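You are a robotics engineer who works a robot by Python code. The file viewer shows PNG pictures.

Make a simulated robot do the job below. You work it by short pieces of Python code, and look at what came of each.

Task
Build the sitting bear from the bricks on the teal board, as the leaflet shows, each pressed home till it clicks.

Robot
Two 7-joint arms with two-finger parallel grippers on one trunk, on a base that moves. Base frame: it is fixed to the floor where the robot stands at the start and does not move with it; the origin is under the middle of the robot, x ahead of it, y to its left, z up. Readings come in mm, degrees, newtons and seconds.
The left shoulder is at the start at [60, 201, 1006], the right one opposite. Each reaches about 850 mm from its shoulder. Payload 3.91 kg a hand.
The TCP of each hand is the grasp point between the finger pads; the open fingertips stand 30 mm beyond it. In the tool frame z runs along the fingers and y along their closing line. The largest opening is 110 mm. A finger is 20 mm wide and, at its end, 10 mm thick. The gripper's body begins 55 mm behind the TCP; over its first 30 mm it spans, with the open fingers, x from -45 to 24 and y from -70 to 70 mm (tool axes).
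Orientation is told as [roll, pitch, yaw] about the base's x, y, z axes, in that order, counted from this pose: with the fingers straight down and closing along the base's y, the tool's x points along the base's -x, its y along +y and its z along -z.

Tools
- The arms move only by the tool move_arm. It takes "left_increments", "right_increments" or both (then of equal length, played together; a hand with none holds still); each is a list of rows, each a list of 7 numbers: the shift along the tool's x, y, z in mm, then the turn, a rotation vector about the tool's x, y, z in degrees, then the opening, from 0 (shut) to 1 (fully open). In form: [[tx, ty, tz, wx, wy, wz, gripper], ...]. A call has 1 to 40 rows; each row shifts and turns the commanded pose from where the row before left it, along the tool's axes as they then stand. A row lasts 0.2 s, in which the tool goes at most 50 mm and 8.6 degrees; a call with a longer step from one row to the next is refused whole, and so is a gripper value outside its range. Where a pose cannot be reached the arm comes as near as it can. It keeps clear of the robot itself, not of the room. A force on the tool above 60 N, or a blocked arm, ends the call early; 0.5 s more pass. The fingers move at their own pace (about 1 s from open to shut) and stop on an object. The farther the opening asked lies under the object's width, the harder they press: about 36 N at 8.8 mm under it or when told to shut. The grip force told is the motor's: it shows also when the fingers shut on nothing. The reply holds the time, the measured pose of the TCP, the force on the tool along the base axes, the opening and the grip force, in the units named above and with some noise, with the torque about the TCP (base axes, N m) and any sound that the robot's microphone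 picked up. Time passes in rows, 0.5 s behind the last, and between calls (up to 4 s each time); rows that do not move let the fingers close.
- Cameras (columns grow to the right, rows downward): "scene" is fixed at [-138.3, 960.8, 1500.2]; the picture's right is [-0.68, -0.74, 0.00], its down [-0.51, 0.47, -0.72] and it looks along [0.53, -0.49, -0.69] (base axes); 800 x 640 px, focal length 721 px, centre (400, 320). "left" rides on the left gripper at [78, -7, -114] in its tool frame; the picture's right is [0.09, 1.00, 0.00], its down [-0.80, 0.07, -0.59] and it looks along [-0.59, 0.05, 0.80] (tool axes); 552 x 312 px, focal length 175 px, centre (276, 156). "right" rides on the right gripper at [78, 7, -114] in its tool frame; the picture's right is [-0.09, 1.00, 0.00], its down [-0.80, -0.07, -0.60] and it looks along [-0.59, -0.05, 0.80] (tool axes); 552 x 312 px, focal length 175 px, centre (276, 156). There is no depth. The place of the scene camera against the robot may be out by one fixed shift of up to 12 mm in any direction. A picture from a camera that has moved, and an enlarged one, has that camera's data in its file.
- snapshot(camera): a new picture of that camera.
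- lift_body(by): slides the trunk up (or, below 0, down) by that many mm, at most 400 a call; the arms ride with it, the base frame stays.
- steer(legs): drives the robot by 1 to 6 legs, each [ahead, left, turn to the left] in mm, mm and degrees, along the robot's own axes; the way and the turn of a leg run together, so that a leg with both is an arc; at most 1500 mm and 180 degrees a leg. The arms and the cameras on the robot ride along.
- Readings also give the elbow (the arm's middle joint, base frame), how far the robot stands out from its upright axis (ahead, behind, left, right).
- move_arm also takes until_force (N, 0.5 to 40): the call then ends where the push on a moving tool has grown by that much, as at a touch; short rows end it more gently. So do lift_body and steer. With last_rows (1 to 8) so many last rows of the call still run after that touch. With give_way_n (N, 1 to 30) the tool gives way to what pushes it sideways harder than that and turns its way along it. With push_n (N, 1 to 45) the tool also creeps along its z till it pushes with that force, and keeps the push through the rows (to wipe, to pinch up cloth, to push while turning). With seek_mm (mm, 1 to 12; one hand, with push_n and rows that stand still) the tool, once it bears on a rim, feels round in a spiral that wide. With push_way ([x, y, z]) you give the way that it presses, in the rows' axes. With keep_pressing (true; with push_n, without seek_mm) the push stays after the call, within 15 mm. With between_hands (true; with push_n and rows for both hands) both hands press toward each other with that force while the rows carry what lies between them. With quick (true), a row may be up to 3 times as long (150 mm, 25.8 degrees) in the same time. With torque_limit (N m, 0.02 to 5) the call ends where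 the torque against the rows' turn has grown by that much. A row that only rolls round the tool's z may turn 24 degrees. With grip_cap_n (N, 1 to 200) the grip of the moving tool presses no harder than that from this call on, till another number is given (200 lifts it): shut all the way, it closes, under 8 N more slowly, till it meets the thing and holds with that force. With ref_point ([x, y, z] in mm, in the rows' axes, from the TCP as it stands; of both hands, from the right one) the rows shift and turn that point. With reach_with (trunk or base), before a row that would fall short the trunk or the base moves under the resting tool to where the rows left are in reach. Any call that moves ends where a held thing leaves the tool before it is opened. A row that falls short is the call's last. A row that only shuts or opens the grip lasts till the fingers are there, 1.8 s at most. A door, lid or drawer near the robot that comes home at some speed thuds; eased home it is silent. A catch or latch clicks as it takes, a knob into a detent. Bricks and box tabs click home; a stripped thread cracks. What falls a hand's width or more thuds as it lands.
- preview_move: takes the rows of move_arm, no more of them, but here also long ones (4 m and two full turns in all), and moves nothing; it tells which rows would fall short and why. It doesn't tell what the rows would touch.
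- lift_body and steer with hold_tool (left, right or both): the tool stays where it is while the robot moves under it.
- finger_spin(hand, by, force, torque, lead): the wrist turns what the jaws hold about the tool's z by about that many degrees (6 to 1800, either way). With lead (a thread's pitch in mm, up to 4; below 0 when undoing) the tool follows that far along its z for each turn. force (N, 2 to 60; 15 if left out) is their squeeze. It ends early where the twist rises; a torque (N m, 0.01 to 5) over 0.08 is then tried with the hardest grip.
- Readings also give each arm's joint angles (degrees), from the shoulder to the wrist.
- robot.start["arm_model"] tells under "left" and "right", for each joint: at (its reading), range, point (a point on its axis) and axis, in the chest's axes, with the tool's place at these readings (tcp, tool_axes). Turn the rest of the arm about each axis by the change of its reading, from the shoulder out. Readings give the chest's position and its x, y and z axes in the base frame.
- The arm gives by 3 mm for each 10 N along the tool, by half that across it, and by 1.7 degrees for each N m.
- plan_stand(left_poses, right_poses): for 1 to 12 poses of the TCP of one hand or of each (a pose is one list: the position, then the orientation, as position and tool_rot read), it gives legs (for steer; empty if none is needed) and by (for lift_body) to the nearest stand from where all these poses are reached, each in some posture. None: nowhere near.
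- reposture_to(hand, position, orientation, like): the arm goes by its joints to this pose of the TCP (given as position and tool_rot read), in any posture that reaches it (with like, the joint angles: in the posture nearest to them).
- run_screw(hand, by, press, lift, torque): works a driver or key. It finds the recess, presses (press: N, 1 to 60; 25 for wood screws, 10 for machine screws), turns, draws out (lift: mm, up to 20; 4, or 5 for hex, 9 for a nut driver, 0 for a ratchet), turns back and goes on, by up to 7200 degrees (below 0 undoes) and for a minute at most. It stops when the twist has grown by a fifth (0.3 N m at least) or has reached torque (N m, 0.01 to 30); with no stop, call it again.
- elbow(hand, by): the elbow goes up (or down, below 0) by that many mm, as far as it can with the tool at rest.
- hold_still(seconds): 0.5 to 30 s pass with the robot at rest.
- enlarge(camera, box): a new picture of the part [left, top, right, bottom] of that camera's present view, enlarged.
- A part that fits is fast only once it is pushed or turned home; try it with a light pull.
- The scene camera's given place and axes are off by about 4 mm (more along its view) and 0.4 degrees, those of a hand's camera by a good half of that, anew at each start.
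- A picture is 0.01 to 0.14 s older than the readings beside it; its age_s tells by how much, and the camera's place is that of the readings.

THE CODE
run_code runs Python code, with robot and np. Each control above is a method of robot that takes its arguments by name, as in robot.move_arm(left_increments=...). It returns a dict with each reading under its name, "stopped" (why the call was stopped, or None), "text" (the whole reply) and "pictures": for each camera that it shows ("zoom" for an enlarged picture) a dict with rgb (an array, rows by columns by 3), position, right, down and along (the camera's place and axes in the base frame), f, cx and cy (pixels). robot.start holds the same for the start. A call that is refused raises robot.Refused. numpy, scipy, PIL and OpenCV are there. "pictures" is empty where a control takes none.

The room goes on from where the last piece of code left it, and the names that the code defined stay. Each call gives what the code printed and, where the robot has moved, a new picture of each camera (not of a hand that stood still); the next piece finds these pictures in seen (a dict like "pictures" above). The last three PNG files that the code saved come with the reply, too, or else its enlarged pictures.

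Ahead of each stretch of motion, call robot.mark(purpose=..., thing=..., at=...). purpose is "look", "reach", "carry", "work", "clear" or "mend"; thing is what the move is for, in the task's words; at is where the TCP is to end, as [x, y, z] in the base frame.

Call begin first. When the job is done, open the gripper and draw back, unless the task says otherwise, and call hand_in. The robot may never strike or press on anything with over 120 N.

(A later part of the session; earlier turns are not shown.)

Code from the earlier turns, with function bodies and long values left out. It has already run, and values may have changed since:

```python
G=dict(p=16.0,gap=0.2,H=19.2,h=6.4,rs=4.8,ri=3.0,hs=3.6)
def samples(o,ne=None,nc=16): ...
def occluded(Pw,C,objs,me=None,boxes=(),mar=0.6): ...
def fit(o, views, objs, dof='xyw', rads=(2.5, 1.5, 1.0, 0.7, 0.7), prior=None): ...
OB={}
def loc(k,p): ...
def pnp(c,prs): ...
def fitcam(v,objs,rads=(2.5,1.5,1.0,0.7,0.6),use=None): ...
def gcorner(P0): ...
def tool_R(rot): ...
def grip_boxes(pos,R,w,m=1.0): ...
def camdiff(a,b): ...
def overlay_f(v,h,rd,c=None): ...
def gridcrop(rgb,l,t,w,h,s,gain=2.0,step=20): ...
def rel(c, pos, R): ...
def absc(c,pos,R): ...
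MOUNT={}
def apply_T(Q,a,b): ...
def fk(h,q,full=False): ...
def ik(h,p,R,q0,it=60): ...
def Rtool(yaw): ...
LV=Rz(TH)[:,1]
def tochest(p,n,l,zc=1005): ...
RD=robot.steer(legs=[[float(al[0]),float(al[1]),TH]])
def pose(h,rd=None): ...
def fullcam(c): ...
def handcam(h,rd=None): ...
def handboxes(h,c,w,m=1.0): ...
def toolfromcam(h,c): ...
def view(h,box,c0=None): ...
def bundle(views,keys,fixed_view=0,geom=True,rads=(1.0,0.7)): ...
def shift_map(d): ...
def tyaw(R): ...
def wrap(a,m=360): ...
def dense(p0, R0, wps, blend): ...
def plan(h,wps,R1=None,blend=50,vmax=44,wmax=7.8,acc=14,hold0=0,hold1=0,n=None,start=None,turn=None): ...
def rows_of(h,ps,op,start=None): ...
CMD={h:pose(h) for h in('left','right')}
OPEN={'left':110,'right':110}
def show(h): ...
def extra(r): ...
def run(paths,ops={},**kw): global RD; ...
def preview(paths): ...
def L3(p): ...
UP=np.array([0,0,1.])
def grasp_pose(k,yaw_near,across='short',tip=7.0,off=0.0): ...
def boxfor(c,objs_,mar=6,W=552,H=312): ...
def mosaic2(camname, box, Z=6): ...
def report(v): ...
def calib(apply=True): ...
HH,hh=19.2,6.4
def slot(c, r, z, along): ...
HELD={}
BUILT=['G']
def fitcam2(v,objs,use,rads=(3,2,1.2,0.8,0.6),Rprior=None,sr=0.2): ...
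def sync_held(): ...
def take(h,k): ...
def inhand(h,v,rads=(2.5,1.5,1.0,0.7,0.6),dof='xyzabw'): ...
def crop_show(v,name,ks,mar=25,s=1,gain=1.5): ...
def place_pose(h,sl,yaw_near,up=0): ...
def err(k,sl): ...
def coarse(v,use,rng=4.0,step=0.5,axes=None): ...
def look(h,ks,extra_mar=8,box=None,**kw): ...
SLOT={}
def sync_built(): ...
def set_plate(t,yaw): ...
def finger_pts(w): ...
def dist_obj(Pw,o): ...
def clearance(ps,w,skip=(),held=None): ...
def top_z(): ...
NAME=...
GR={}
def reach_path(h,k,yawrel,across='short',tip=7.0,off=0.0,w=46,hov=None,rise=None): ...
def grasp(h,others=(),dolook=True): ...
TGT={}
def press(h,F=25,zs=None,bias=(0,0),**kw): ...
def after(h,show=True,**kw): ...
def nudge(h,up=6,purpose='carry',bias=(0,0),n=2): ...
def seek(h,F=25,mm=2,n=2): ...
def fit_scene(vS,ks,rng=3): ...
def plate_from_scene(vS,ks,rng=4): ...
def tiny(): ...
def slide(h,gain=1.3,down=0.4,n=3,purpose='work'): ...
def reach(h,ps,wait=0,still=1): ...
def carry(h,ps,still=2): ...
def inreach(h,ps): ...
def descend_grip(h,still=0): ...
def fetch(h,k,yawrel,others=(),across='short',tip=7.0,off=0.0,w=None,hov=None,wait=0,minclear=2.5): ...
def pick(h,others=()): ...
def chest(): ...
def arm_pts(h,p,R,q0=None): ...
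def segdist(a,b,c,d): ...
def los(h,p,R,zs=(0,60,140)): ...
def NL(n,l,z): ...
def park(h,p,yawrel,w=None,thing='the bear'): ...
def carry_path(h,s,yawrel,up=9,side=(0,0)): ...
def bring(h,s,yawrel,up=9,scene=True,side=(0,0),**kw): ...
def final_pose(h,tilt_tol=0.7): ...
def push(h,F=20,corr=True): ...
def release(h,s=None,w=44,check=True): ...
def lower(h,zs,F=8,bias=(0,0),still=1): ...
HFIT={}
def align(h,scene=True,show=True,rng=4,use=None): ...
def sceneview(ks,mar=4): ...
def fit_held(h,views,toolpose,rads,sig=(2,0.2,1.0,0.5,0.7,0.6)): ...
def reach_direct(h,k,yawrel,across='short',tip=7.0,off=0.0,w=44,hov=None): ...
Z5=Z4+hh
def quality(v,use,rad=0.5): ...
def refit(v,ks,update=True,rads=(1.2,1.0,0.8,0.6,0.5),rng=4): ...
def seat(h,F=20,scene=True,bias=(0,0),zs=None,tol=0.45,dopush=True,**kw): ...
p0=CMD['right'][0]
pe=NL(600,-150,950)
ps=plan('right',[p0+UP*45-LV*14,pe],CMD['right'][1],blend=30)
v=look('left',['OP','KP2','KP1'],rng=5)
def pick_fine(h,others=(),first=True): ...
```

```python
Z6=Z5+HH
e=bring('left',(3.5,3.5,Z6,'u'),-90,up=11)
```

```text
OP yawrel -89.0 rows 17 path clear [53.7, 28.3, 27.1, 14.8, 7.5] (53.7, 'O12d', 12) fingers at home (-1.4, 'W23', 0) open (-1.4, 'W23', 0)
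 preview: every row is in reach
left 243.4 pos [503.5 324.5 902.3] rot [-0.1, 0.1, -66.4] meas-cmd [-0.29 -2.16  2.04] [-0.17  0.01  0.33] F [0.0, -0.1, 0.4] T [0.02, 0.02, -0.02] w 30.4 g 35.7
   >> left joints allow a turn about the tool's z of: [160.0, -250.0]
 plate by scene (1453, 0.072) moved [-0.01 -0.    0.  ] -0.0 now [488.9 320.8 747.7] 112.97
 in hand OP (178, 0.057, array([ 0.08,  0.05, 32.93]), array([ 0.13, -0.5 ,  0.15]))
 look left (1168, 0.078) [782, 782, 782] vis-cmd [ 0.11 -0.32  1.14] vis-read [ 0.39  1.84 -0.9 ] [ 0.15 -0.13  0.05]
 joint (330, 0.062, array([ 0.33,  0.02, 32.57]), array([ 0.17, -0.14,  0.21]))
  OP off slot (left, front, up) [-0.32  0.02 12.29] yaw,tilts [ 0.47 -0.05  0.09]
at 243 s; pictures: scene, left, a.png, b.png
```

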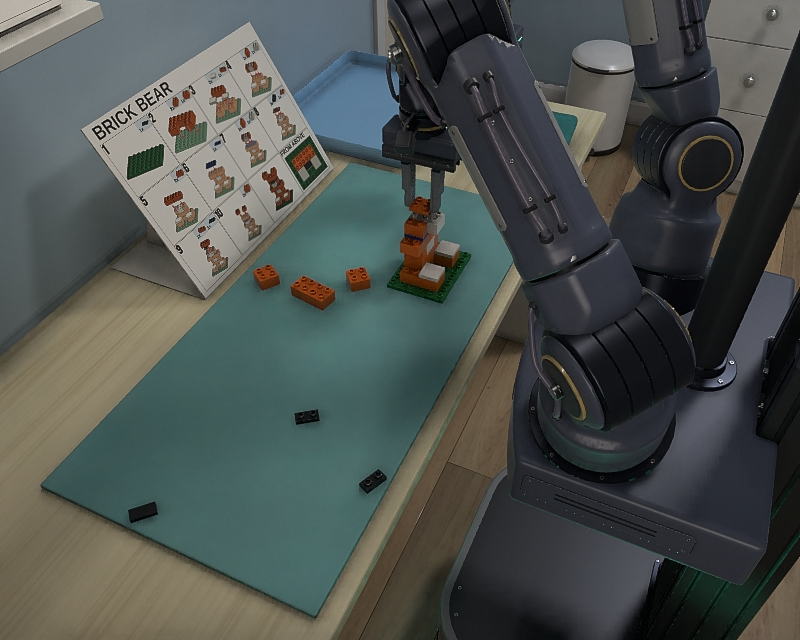

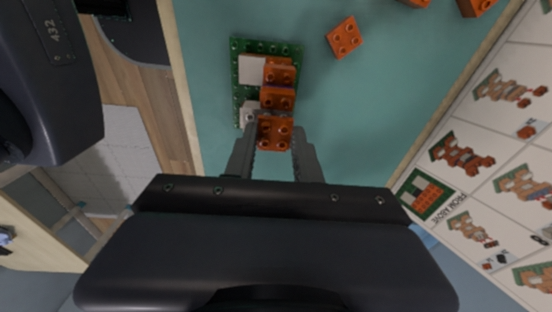

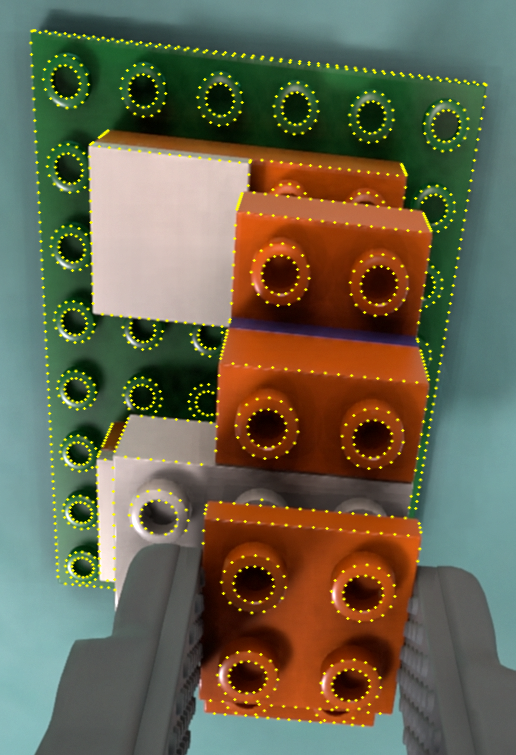

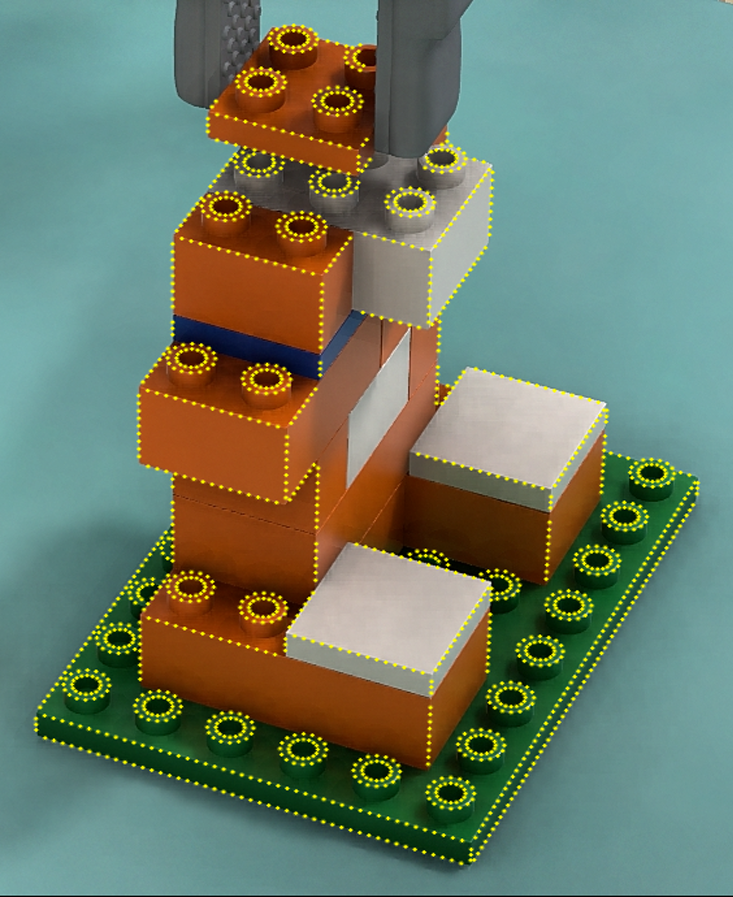

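```python
seat('left',F=15)
```

```text
left 245.2 pos [503.3 326.1 894.2] rot [-0.1, 0.2, -67.0] meas-cmd [-0.48 -0.54  2.59] [-0.06  0.17 -0.18] F [-0.4, 0.3, 1.4] T [-0.01, 0.0, 0.01] w 30.4 g 36.1
   >> left joints allow a turn about the tool's z of: [160.0, -250.0]
 plate by scene (1391, 0.073) moved [0. 0. 0.] 0.0 now [488.9 320.8 747.7] 112.98
 look left (1182, 0.08) [793, 793, 793] vis-cmd [-0.84  0.57  1.74] vis-read [-0.36  1.11 -0.85] [ 0.07 -0.1   0.16]
 joint (327, 0.056, array([ 0.35,  0.01, 32.5 ]), array([ 0.23, -0.4 ,  0.36]))
  OP off slot (left, front, up) [0.89 0.6  4.32] yaw,tilts [-0.17  0.17  0.22]
left 246.2 pos [504.8 325.8 893. ] rot [-0.1, 0.2, -67.0] meas-cmd [ 0.96 -0.82  1.17] [-0.07  0.1  -0.16] F [0.1, 0.2, 1.5] T [0.02, 0.02, 0.03] w 30.4 g 36.1
   >> left joints allow a turn about the tool's z of: [160.0, -250.0]
 plate by scene (1392, 0.07) moved [-0.2  -0.55  0.  ] -0.1 now [488.7 320.3 747.7] 112.88
 look left (1193, 0.084) [789, 789, 789] vis-cmd [-0.31 -0.43  0.83] vis-read [-1.27  0.39 -0.34] [ 0.08 -0.08  0.13]
 joint (329, 0.06, array([ 0.33,  0.02, 32.49]), array([ 0.12, -0.51,  0.26]))
  OP off slot (left, front, up) [0.17 0.05 3.63] yaw,tilts [-0.01  0.27  0.12]
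left 247.9 pos [504.6 325.3 892.6] rot [-0.2, 0.1, -67.1] meas-cmd [ 1.07 -0.89 13.54] [-0.21  0.13 -0.23] F [0.6, 0.3, -0.8] T [-0.06, 0.02, 0.02] w 30.4 g 36.0
STOPPED stopped in row 6 (left hand): the force on the tool changed by as much as was asked; the commanded pose now lies on the row's line, as far along as the tool got
   >> left joints allow a turn about the tool's z of: [160.0, -250.0] | stopped in row 6 (left hand): the force on the tool changed by as much as was asked; the commanded pose now lies on the row's line, as far along as the tool got
 plate by scene (1397, 0.065) moved [0.87 0.31 0.  ] -0.07 now [489.6 320.6 747.7] 112.81
 look left (1193, 0.085) [793, 793, 793] vis-cmd [-0.13  1.25 -0.58] vis-read [-0.13  1.25 -0.58] [ 0.05 -0.01  0.1 ]
 joint (329, 0.058, array([ 0.29,  0.02, 32.54]), array([ 0.14, -0.54,  0.32]))
  OP off slot (left, front, up) [0.11 0.07 2.95] yaw,tilts [-0.13  0.4   0.32]
CLICK False
at 248 s; pictures: scene, left, z.png, a.png, b.png
```

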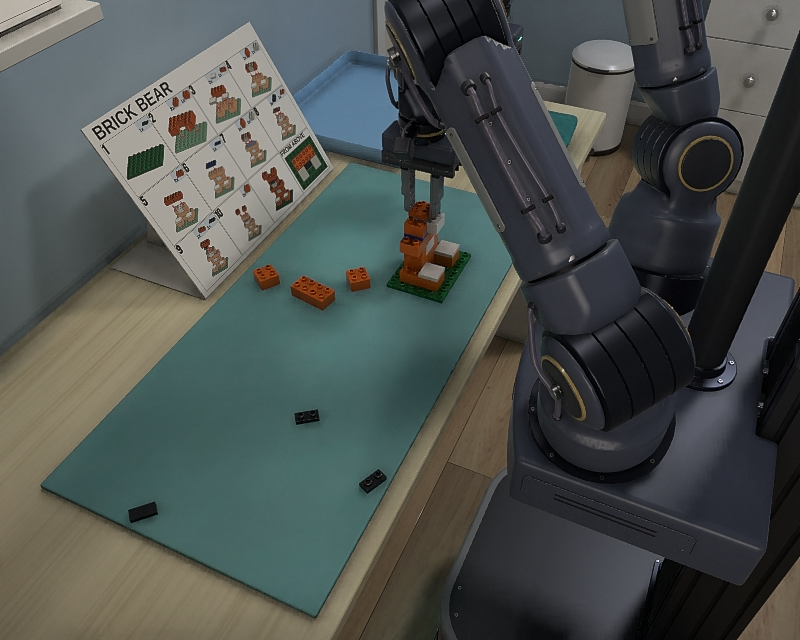

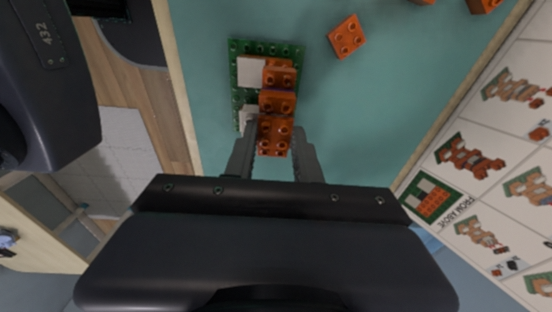

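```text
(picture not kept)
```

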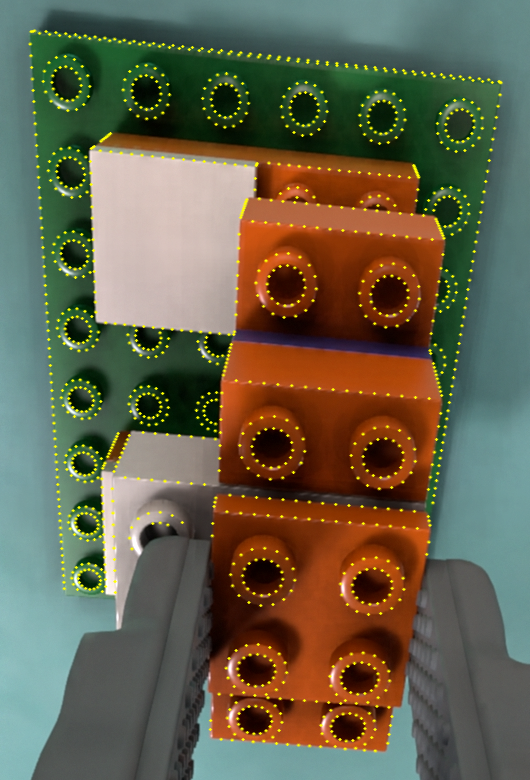

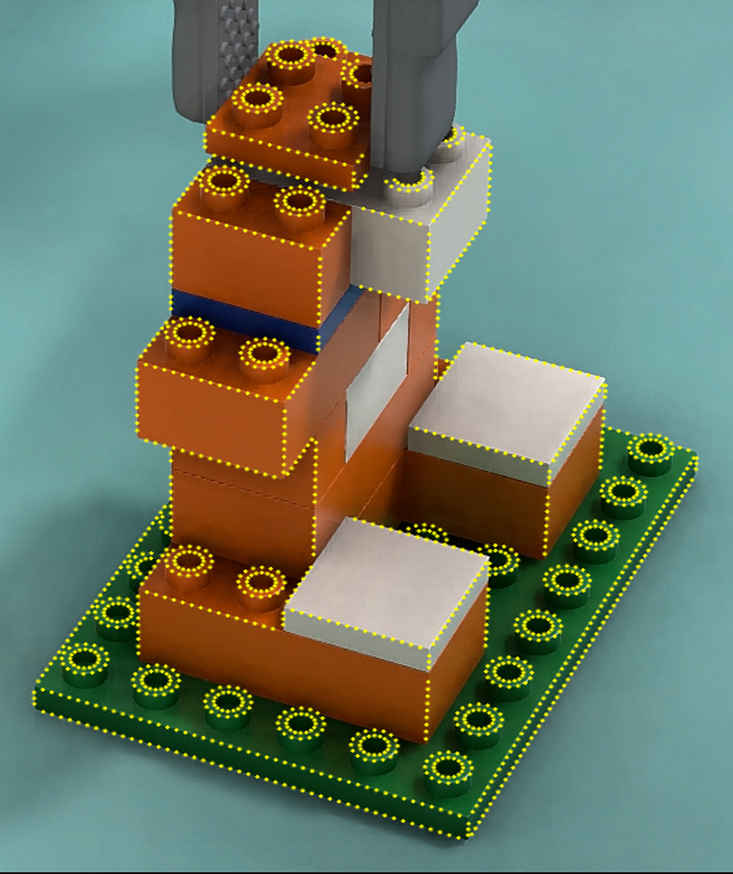

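```python
h='left';k=HELD.pop(h)[0];p,R=CMD[h];sl=slot(*TGT[h][0])
tgt=np.r_[sl[0][:2],p[2]+13]
robot.mark(purpose='work',thing='press the orange 2x2 plate home',at=L3(tgt))
run({h:[(p,R),(p+UP*5,R),(p+UP*11,R),(tgt,R),(tgt,R)]},{h:[40,40,40,40,5]})
vS=sceneview(BUILT+['OP'],6);plate_from_scene(vS,BUILT,rng=6);sl=slot(*TGT[h][0])
OB['OP']['t']=sl[0]+UP*3;OB['OP']['R']=sl[1]
v=look(h,BUILT);vS['boxes'][:5]=handboxes('left',absc(MOUNT['left'],*CMD['left']),RD['left_width'],1.0)
print(fit(OB['OP'],[v,vS],list(OB.values()),dof='xyzabw',rads=(1.2,.8,.5)));err('OP',sl)
print('tip to plate centre',OB['G']['R'].T@(CMD[h][0]-UP*30-OB['OP']['t']))
crop_show(v,'a.png',BUILT+['OP'],5,1);crop_show(vS,'b.png',BUILT+['OP'],5,1.3)
```

```text
left 250.7 pos [503.5 325.6 905.9] rot [0.0, 0.4, -67.0] meas-cmd [-0.86 -1.19  0.88] [ 0.31 -0.06 -0.01] F [-0.2, -0.1, -0.2] T [-0.03, -0.02, -0.02] w 5.6 g 0.0
   >> left joints allow a turn about the tool's z of: [160.0, -250.0]
 plate by scene (1441, 0.068) moved [-2.24 -0.17  0.  ] -0.47 now [487.4 320.4 747.7] 112.34
 look left (1195, 0.08) [795, 795, 795] vis-cmd [-0.53  0.59  0.6 ] vis-read [ 0.33  1.78 -0.28] [ 0.14 -0.02 -0.  ]
(239, 0.11162164122454715)
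  OP off slot (left, front, up) [-0.04  0.11  2.89] yaw,tilts [-0.17 -0.15 -0.05]
tip to plate centre [ 0.23526943 -1.98069085 16.19987478]
at 251 s; pictures: scene, left, a.png, b.png
```

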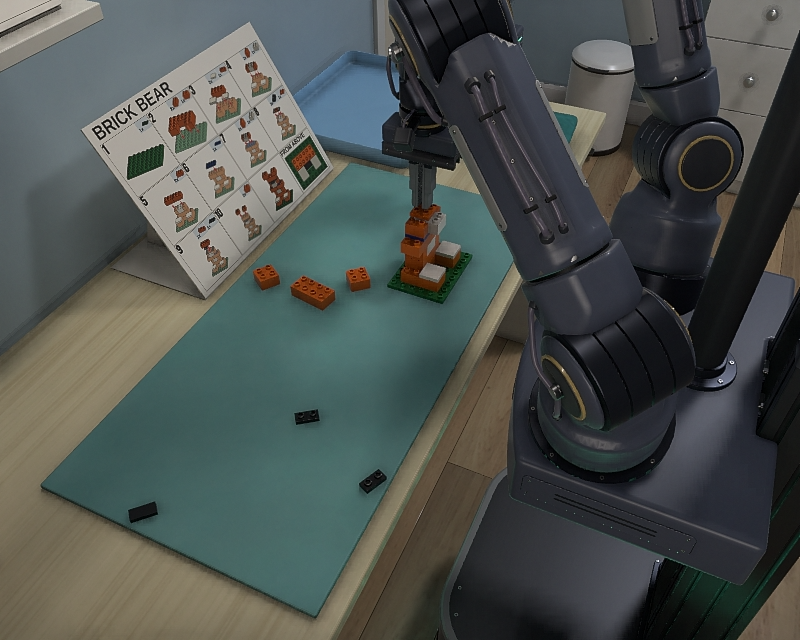

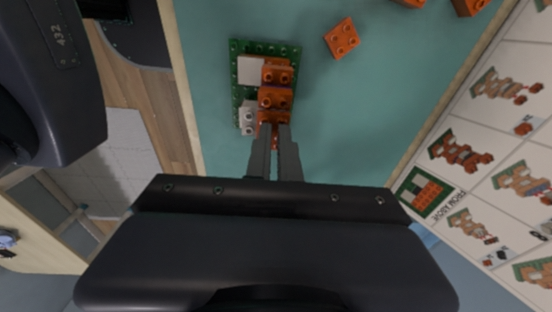

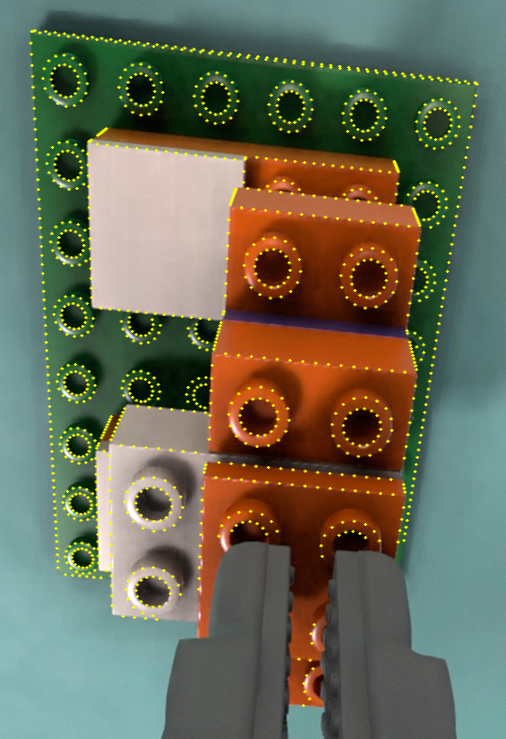

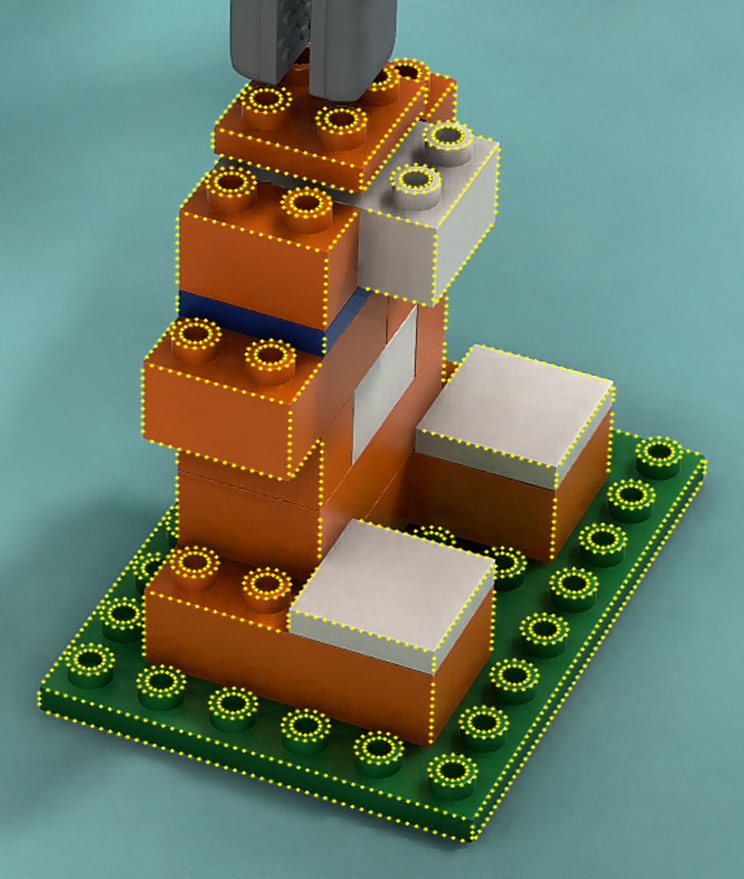

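```python
sl=slot(*TGT[h][0]);R=CMD[h][1];b=sl[0]+UP*30+OB['G']['R']@[0,0.5,0]
robot.mark(purpose='work',thing='press the orange 2x2 plate home',at=L3(b+UP*10.3))
run({h:[(b+UP*z,R) for z in(16.5,14,12,10,8,6,4,2,0,-2)]},until_force=22);CMD[h]=pose(h)
vS=sceneview(BUILT+['OP'],6);plate_from_scene(vS,BUILT,rng=6);sl=slot(*TGT[h][0])
OB['OP']['t']=sl[0]+UP*(0 if 'click' in RD['text'] else 2);OB['OP']['R']=sl[1]
v=look(h,BUILT);vS['boxes'][:5]=handboxes('left',absc(MOUNT['left'],*CMD['left']),RD['left_width'],1.0)
print(fit(OB['OP'],[v,vS],list(OB.values()),dof='xyz',rads=(1.2,.8,.5)));err('OP',sl)
print('tip to plate centre',OB['G']['R'].T@(CMD[h][0]-UP*30-OB['OP']['t']))
crop_show(v,'a.png',BUILT+['OP'],5,1);crop_show(vS,'b.png',BUILT+['OP'],5,1.3)
```

```text
left 253.1 pos [502.6 325.1 898.6] rot [0.4, 0.2, -67.0] meas-cmd [ 0.89 -1.2  14.06] [-0.16 -0.42  0.  ] F [1.3, 0.4, 2.9] T [0.02, -0.02, 0.0] w 5.6 g 0.1
STOPPED stopped in row 10 (left hand): the force on the tool changed by as much as was asked; the commanded pose now lies on the row's line, as far along as the tool got
   >> left joints allow a turn about the tool's z of: [160.0, -250.0] | heard: click | stopped in row 10 (left hand): the force on the tool changed by as much as was asked; the commanded pose now lies on the row's line, as far along as the tool got
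 plate by scene (1447, 0.072) moved [-0.35 -0.28  0.  ] 0.0 now [487.  320.1 747.7] 112.34
 look left (1160, 0.077) [777, 777, 777] vis-cmd [-0.28  0.27 -0.13] vis-read [-0.28  0.27 -0.13] [0.15 0.03 0.07]
(131, 0.1194257353649621)
  OP off slot (left, front, up) [0.06 0.11 0.19] yaw,tilts [ 0.  0. -0.]
tip to plate centre [-1.02116443 -0.25103107 11.74584884]
at 253 s; pictures: scene, left, a.png, b.png
```

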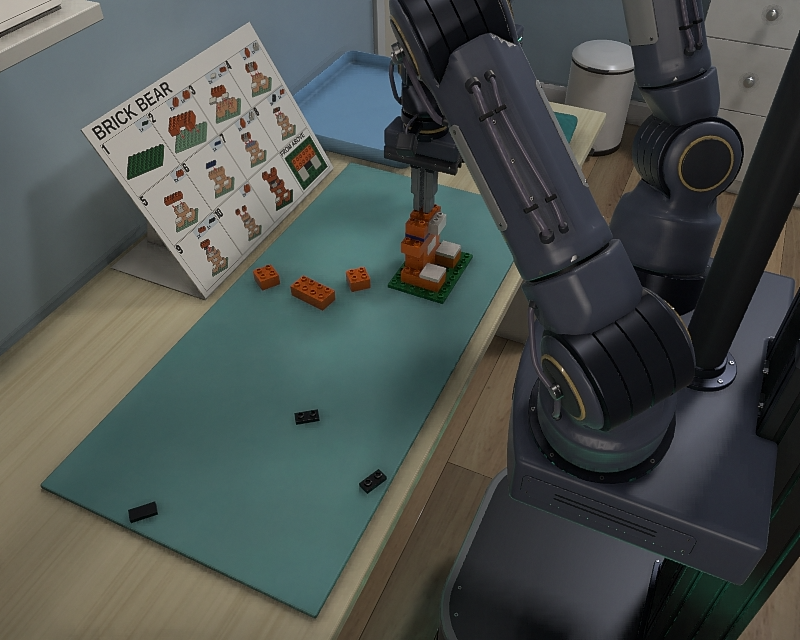

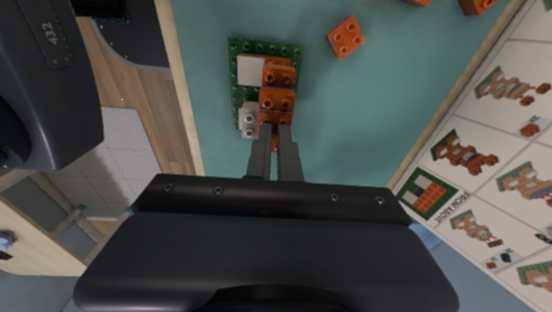

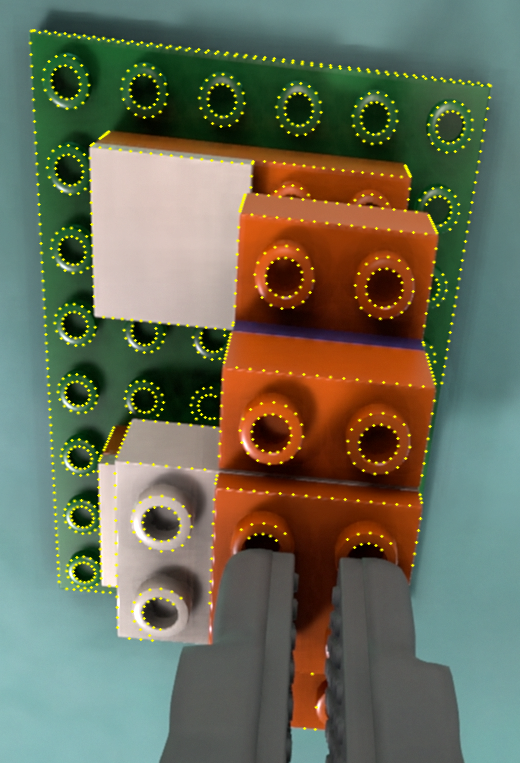

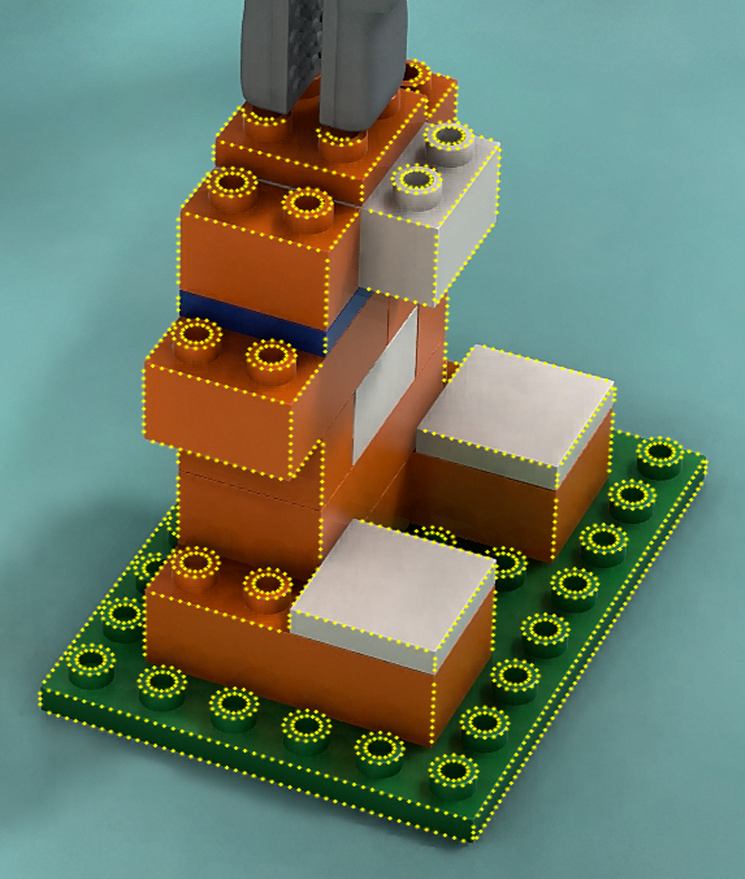

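```python
SLOT['OP']=TGT[h][0];BUILT.append('OP');sync_built()
ps=reach_path('left','KP1',-53,'long',1.9,-4.6,44,hov=14.5);assert inreach('left',ps);reach('left',ps,wait=2)
v=look('left',['KP1','O24c','O22b'],rng=5);crop_show(v,'a.png',['KP1'],15,2,gain=2.5)
```

```text
KP1 yawrel -52.6 rows 13 path clear (10.9, 'KP1', 12) grasp clear (104.5, 'KP2', 0)
 preview: every row is in reach
left 256.8 pos [386.5 648.1 791.3] rot [-0.4, 0.0, -30.5] meas-cmd [ 1.05 -0.94 -2.84] [-0.35  0.2  -0.24] F [-0.3, 0.1, 0.1] T [-0.01, -0.02, -0.01] w 44.1 g 0.2
   >> left joints allow a turn about the tool's z of: [170.0, -280.0]
 look left (128, 0.04) [93, 93, 93] vis-cmd [ 0.1   0.2  -0.48] vis-read [-0.94  1.14  2.36] [ 0.01 -0.04 -0.04]
at 257 s; pictures: scene, left, a.png
```

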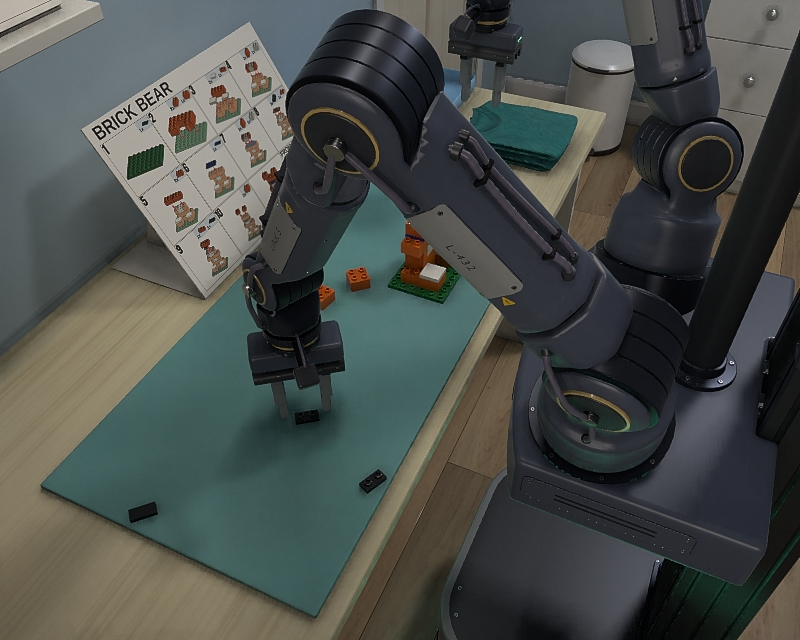

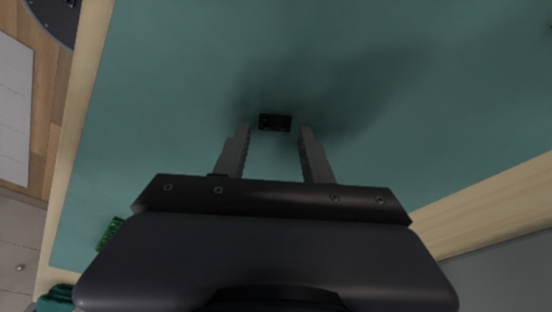

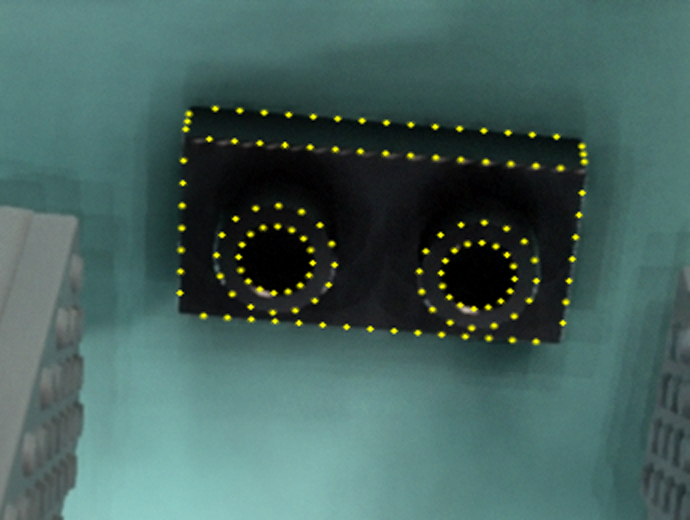

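```python
_samples0=samples
def samples(o,ne=None,nc=16):
    if 'gap' not in o: return _samples0(o,ne,nc)
    g=G['gap'];G['gap']=o['gap']
    try: return _samples0(o,ne,nc)
    finally: G['gap']=g
_occ0=occluded
def occluded(Pw,C,objs,me=None,boxes=(),mar=0.6):
    if me is None or 'gap' not in me: return _occ0(Pw,C,objs,me,boxes,mar)
    g=G['gap'];G['gap']=me['gap']
    try: return _occ0(Pw,C,objs,me,boxes,mar)
    finally: G['gap']=g
for k in('KP1','KP2','KT'): OB[k]['gap']=0.7
pick_fine('left',[])
```

```text
look left (127, 0.042) [93, 93, 93] vis-cmd [ 0.47 -0.24 -1.06] vis-read [-0.48  0.9   1.3 ] [ 0.01 -0.01  0.01]
left 257.7 pos [386.4 648.9 781.3] rot [-0.1, 0.0, -30.5] meas-cmd [ 0.95 -0.14  0.16] [-0.09  0.05 -0.24] F [0.1, 1.1, -0.2] T [0.02, 0.03, 0.02] w 44.1 g 0.1
   >> left joints allow a turn about the tool's z of: [170.0, -280.0]
 look left (125, 0.048) [91, 91, 91] vis-cmd [ 0.1  -0.33 -0.1 ] vis-read [-0.85 -0.19 -0.27] [ 0.02 -0.03 -0.03]
 to go (tool axes) [0.25 0.24 1.39]
left 258.6 pos [387.1 649.5 778.6] rot [-0.1, 0.0, -30.5] meas-cmd [ 1.65  0.46 -1.04] [-0.02  0.03  0.03] F [0.2, -0.7, 0.1] T [-0.01, -0.02, 0.01] w 31.0 g 35.7
   >> left joints allow a turn about the tool's z of: [170.0, -280.0]
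 in hand KP1 (111, 0.042, array([ 5.39,  0.11, 31.9 ]), array([ 0.15,  0.22, -0.13]))
at 259 s; pictures: scene, left, c.png
```

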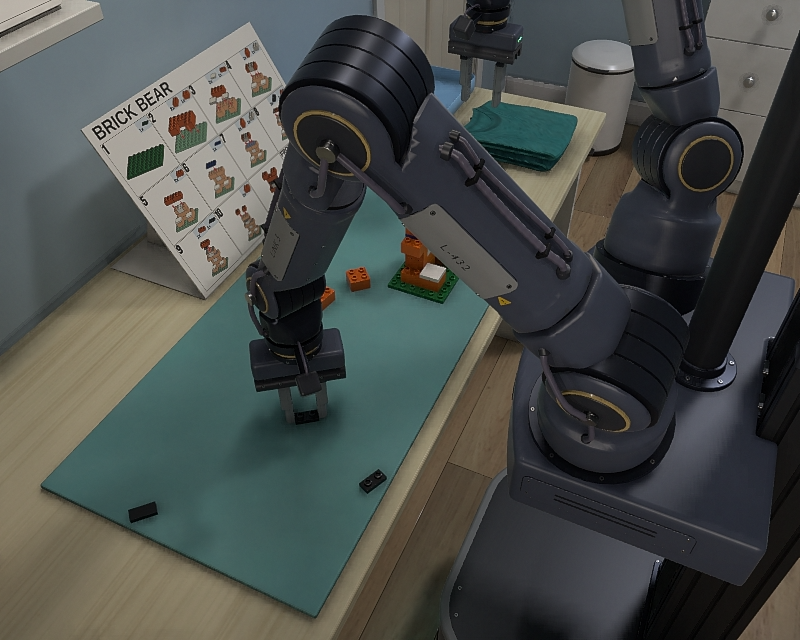

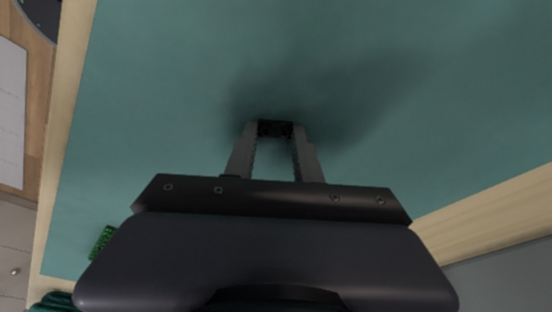

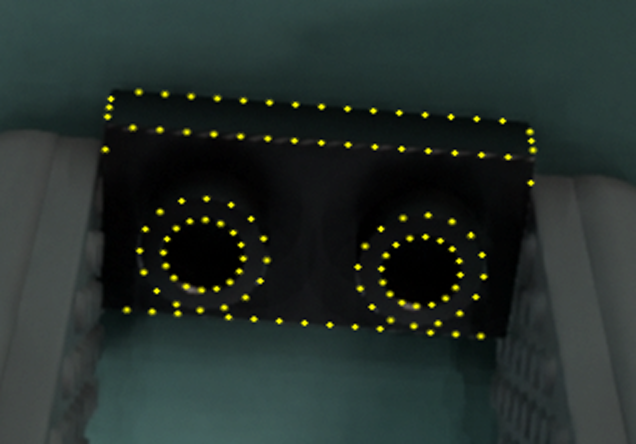

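```python
e=bring('left',(5,3.5,Z6,'v'),-90,up=12,side=(-3,0))
```

```text
KP1 yawrel -90.1 rows 14 path clear [32.7, 22.5, 21.3, 10.8, 6.6] (32.7, 'O12d', 9) fingers at home (1.9, 'O12a', 0) open (3.8, 'W23', 0)
 preview: every row is in reach
left 262.5 pos [516.7 296.  900.9] rot [0.1, -0.1, -67.6] meas-cmd [ 2.81 -0.28  0.44] [0.09 0.09 0.19] F [-0.7, -0.3, 0.6] T [0.01, 0.03, 0.0] w 31.0 g 35.8
   >> left joints allow a turn about the tool's z of: [160.0, -250.0]
 plate by scene (1675, 0.074) moved [-0.12 -0.01  0.  ] -0.02 now [486.9 320.1 747.7] 112.32
 in hand KP1 (114, 0.074, array([ 5.64,  0.04, 31.46]), array([ 0.24,  0.09, -0.07]))
 look left (1303, 0.074) [944, 944, 944] vis-cmd [ 2.4   0.19 -0.19] vis-read [-0.4   0.47 -0.63] [0.06 0.03 0.07]
 joint (214, 0.091, array([ 5.7 , -0.02, 31.38]), array([-0.09,  0.51, -0.21]))
  KP1 off slot (left, front, up) [-3.36 -2.23 12.34] yaw,tilts [ 0.36 -0.47 -0.19]
at 263 s; pictures: scene, left, a.png, b.png
```

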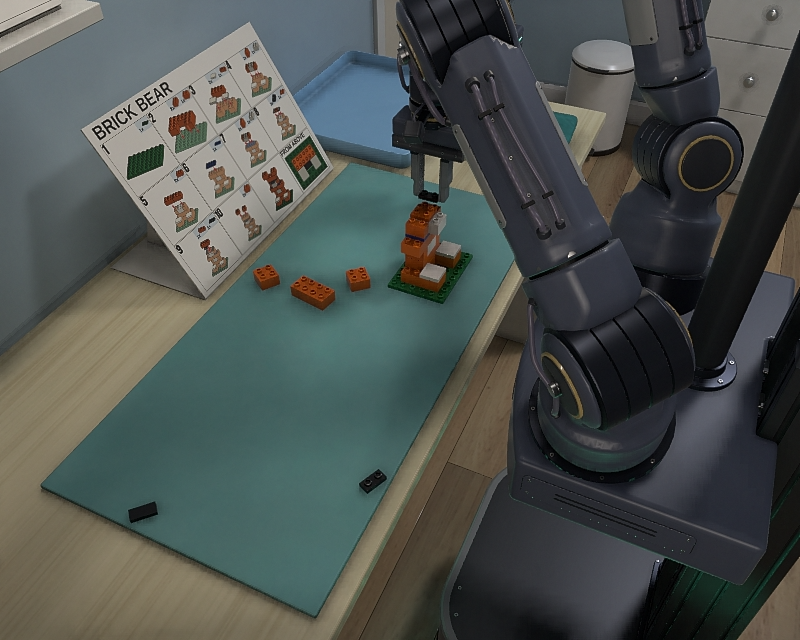

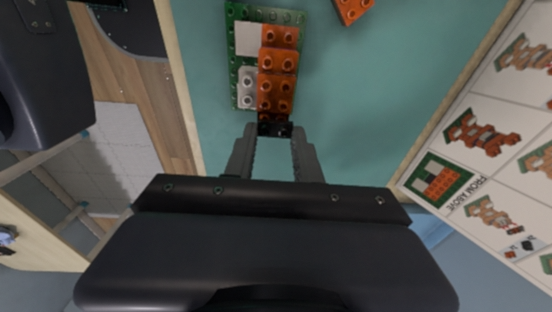

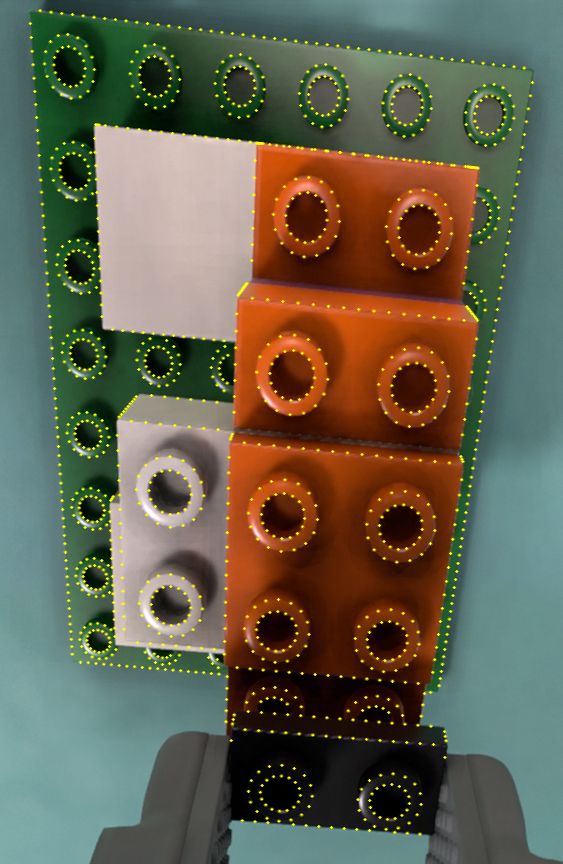

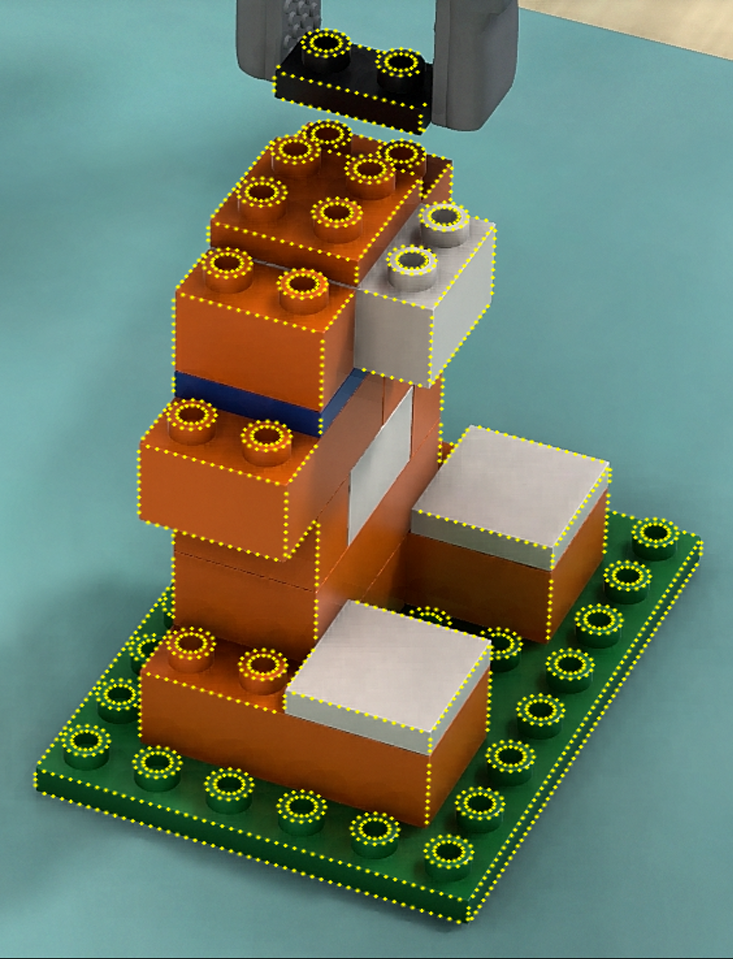

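```python
HI=[0,0]
def lower(h,zs,F=8,bias=(0,0),still=1):
    pp=final_pose(h);g=OB['G']['R'];b=g@[bias[0],bias[1],0];hi=g@[HI[0],HI[1],0]
    d=np.r_[(CMD[h][0]-pp[0]-b-hi*(zs[0]>5.3))[:2],0];m=int(np.ceil(np.linalg.norm(d)/3.2))
    zs=list(zs)
    if m>1: zs=list(np.linspace(CMD[h][0][2]-pp[0][2],zs[0],m+1)[1:-1])+zs
    robot.mark(purpose='carry',thing=NAME[HELD[h][0]],at=L3(pp[0]+UP*zs[-1]))
    run({h:[(pp[0]+b+hi*(z>5.3)+UP*z+d*max(0,1-(i+1)/max(m,1)),pp[1]) for i,z in enumerate(zs+[zs[-1]]*still)]},until_force=F)
    if RD['stopped']: CMD[h]=pose(h)
HI=[-1.0,0]
seat('left',F=14,zs=[8.5,6.8,5.4,4.8,4.2,3.4,2.6],bias=(0,-0.2))
```

```text
left 264.1 pos [512.1 300.6 889.7] rot [0.0, 0.0, -68.0] meas-cmd [-1.01  1.81 -0.82] [-0.   0.1 -0.1] F [0.7, -1.2, 2.8] T [-0.01, -0.02, 0.01] w 31.0 g 36.5
   >> left joints allow a turn about the tool's z of: [160.0, -250.0]
 plate by scene (1604, 0.075) moved [-1.14  1.31  0.  ] -0.16 now [485.8 321.4 747.7] 112.16
 look left (1230, 0.078) [864, 864, 864] vis-cmd [-1.51  1.37  0.58] vis-read [-0.5  -0.44  1.4 ] [-0.02 -0.09 -0.05]
 joint (177, 0.084, array([ 5.6 ,  0.  , 31.51]), array([ 0.06, -0.33, -0.11]))
  KP1 off slot (left, front, up) [0.13 0.03 3.05] yaw,tilts [-0.11  0.37 -0.01]
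left 265.9 pos [513.4 299.8 887.9] rot [0.0, 0.0, -68.0] meas-cmd [ 1.8  -0.36  7.6 ] [0.02 0.09 0.05] F [0.9, 0.4, 0.2] T [0.0, 0.03, 0.03] w 31.0 g 36.1
STOPPED stopped in row 6 (left hand): the force on the tool changed by as much as was asked; the commanded pose now lies on the row's line, as far along as the tool got
   >> left joints allow a turn about the tool's z of: [160.0, -250.0] | heard: click | stopped in row 6 (left hand): the force on the tool changed by as much as was asked; the commanded pose now lies on the row's line, as far along as the tool got
 plate by scene (1607, 0.069) moved [0.92 0.4  0.  ] -0.0 now [486.7 321.8 747.7] 112.16
 look left (1209, 0.078) [850, 850, 850] vis-cmd [-0.85  0.69  0.14] vis-read [-0.85  0.69  0.14] [ 0.05 -0.11 -0.03]
 joint (143, 0.078, array([ 5.61,  0.04, 31.49]), array([ 0.03, -0.21, -0.13]))
  KP1 off slot (left, front, up) [ 0.1  -0.03  0.01] yaw,tilts [-0.06  0.21 -0.08]
CLICK True
at 266 s; pictures: scene, left, z.png, a.png, b.png
```

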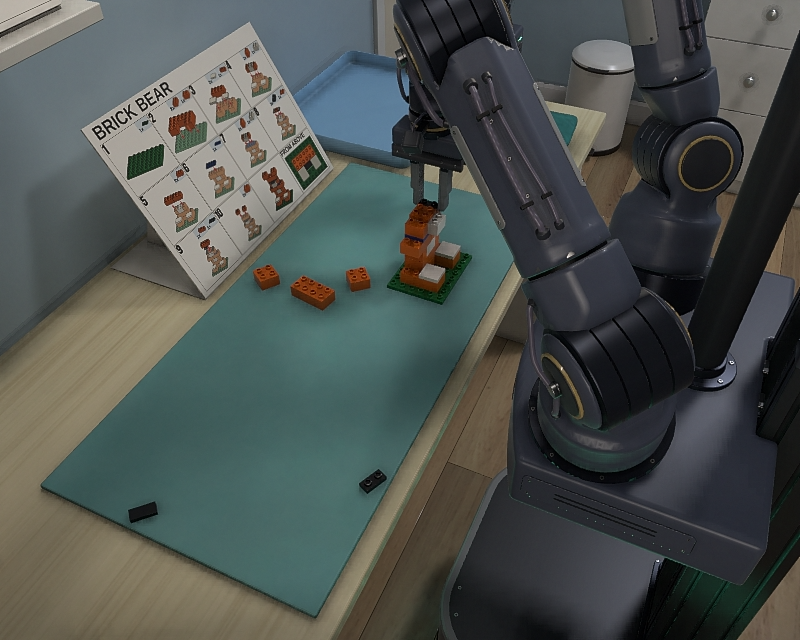

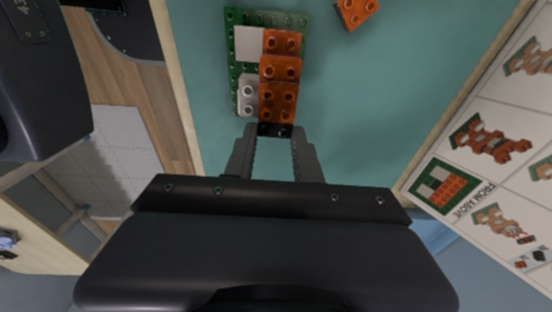

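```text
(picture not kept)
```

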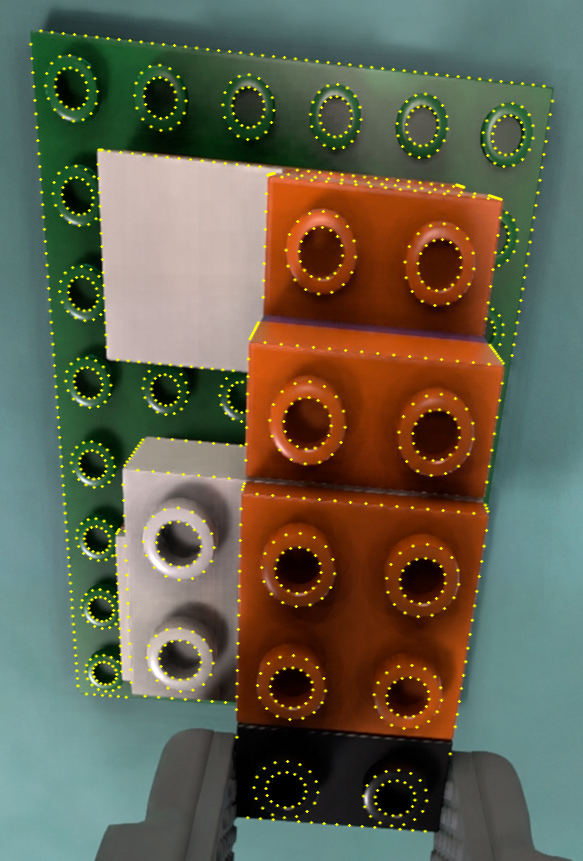

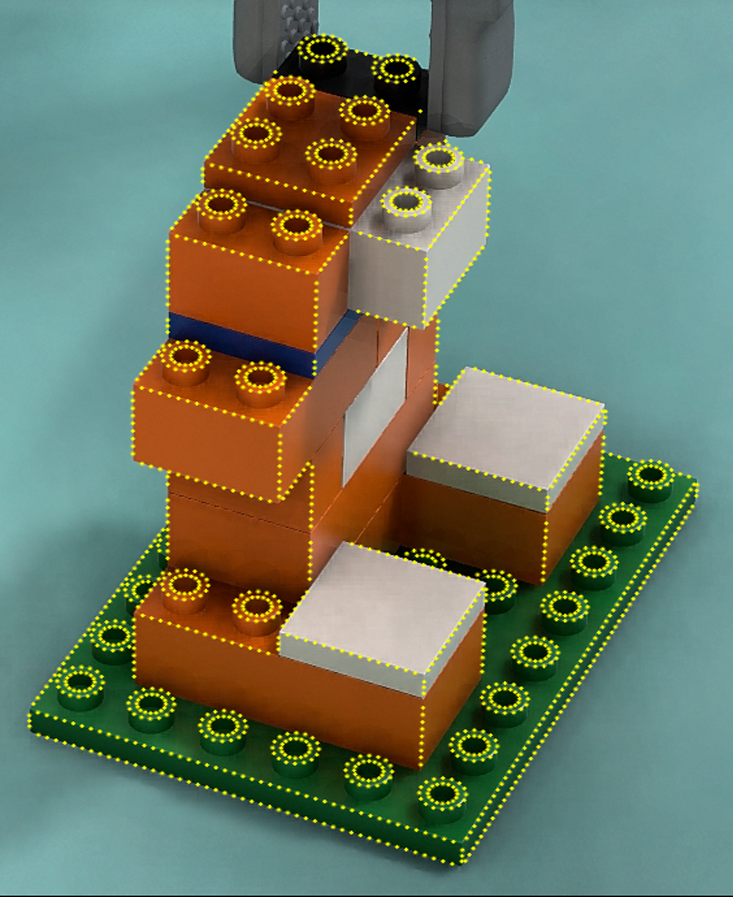

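```python
import inspect
release('left')
print(RD['text'])
```

```text
left 266.8 pos [513.6 298.5 888.5] rot [0.0, -0.1, -68.2] meas-cmd [ 1.05 -1.99  0.1 ] [-0.14  0.07 -0.17] F [0.3, 0.3, -0.3] T [0.02, 0.03, 0.02] w 43.8 g 0.0
   >> left joints allow a turn about the tool's z of: [160.0, -250.0]
 plate by scene (1676, 0.068) moved [-0.5  -0.47  0.  ] -0.05 now [486.2 321.3 747.7] 112.11
 finger clearance (3.7, 'W23', 0)
time_s: 266.8
left_position: [513.6, 298.5, 888.5]
left_tool_rot: [0.0, -0.1, -68.2]
left_wrist_force: [0.3, 0.3, -0.3]
left_wrist_torque: [0.02, 0.03, 0.02]
left_width: 43.8
left_gripper_force: 0.0
left_joint angles: [-40.0, 58.3, 12.1, 78.9, -27.0, 61.8, -26.2]
left_elbow: [305.4, 483.0, 1242.6]
right_position: [613.1, 85.5, 949.5]
right_tool_rot: [0.2, 0.2, -66.9]
right_wrist_force: [0.9, 0.1, 0.5]
right_wrist_torque: [-0.02, -0.01, 0.02]
right_width: 43.7
right_gripper_force: 0.0
right_joint angles: [-28.0, 26.8, -65.6, 98.6, 9.0, 58.4, 52.9]
right_elbow: [352.7, 146.5, 1318.0]
left joints allow a turn about the tool's z of: [160.0, -250.0]
trunk travel left (down, up): [-455.0, 135.0]
robot x, y, heading: [82.4, 291.4, 22.7]
stands out: [467.0, 287.0, 298.0, 451.0]
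chest position: [82.8, 293.6, 1011.2]
chest axes: [[0.9234, 0.3838, -0.0019], [-0.3838, 0.9234, 0.0011], [0.0022, -0.0003, 1.0]]
at 267 s; pictures: scene, left, b.png
```

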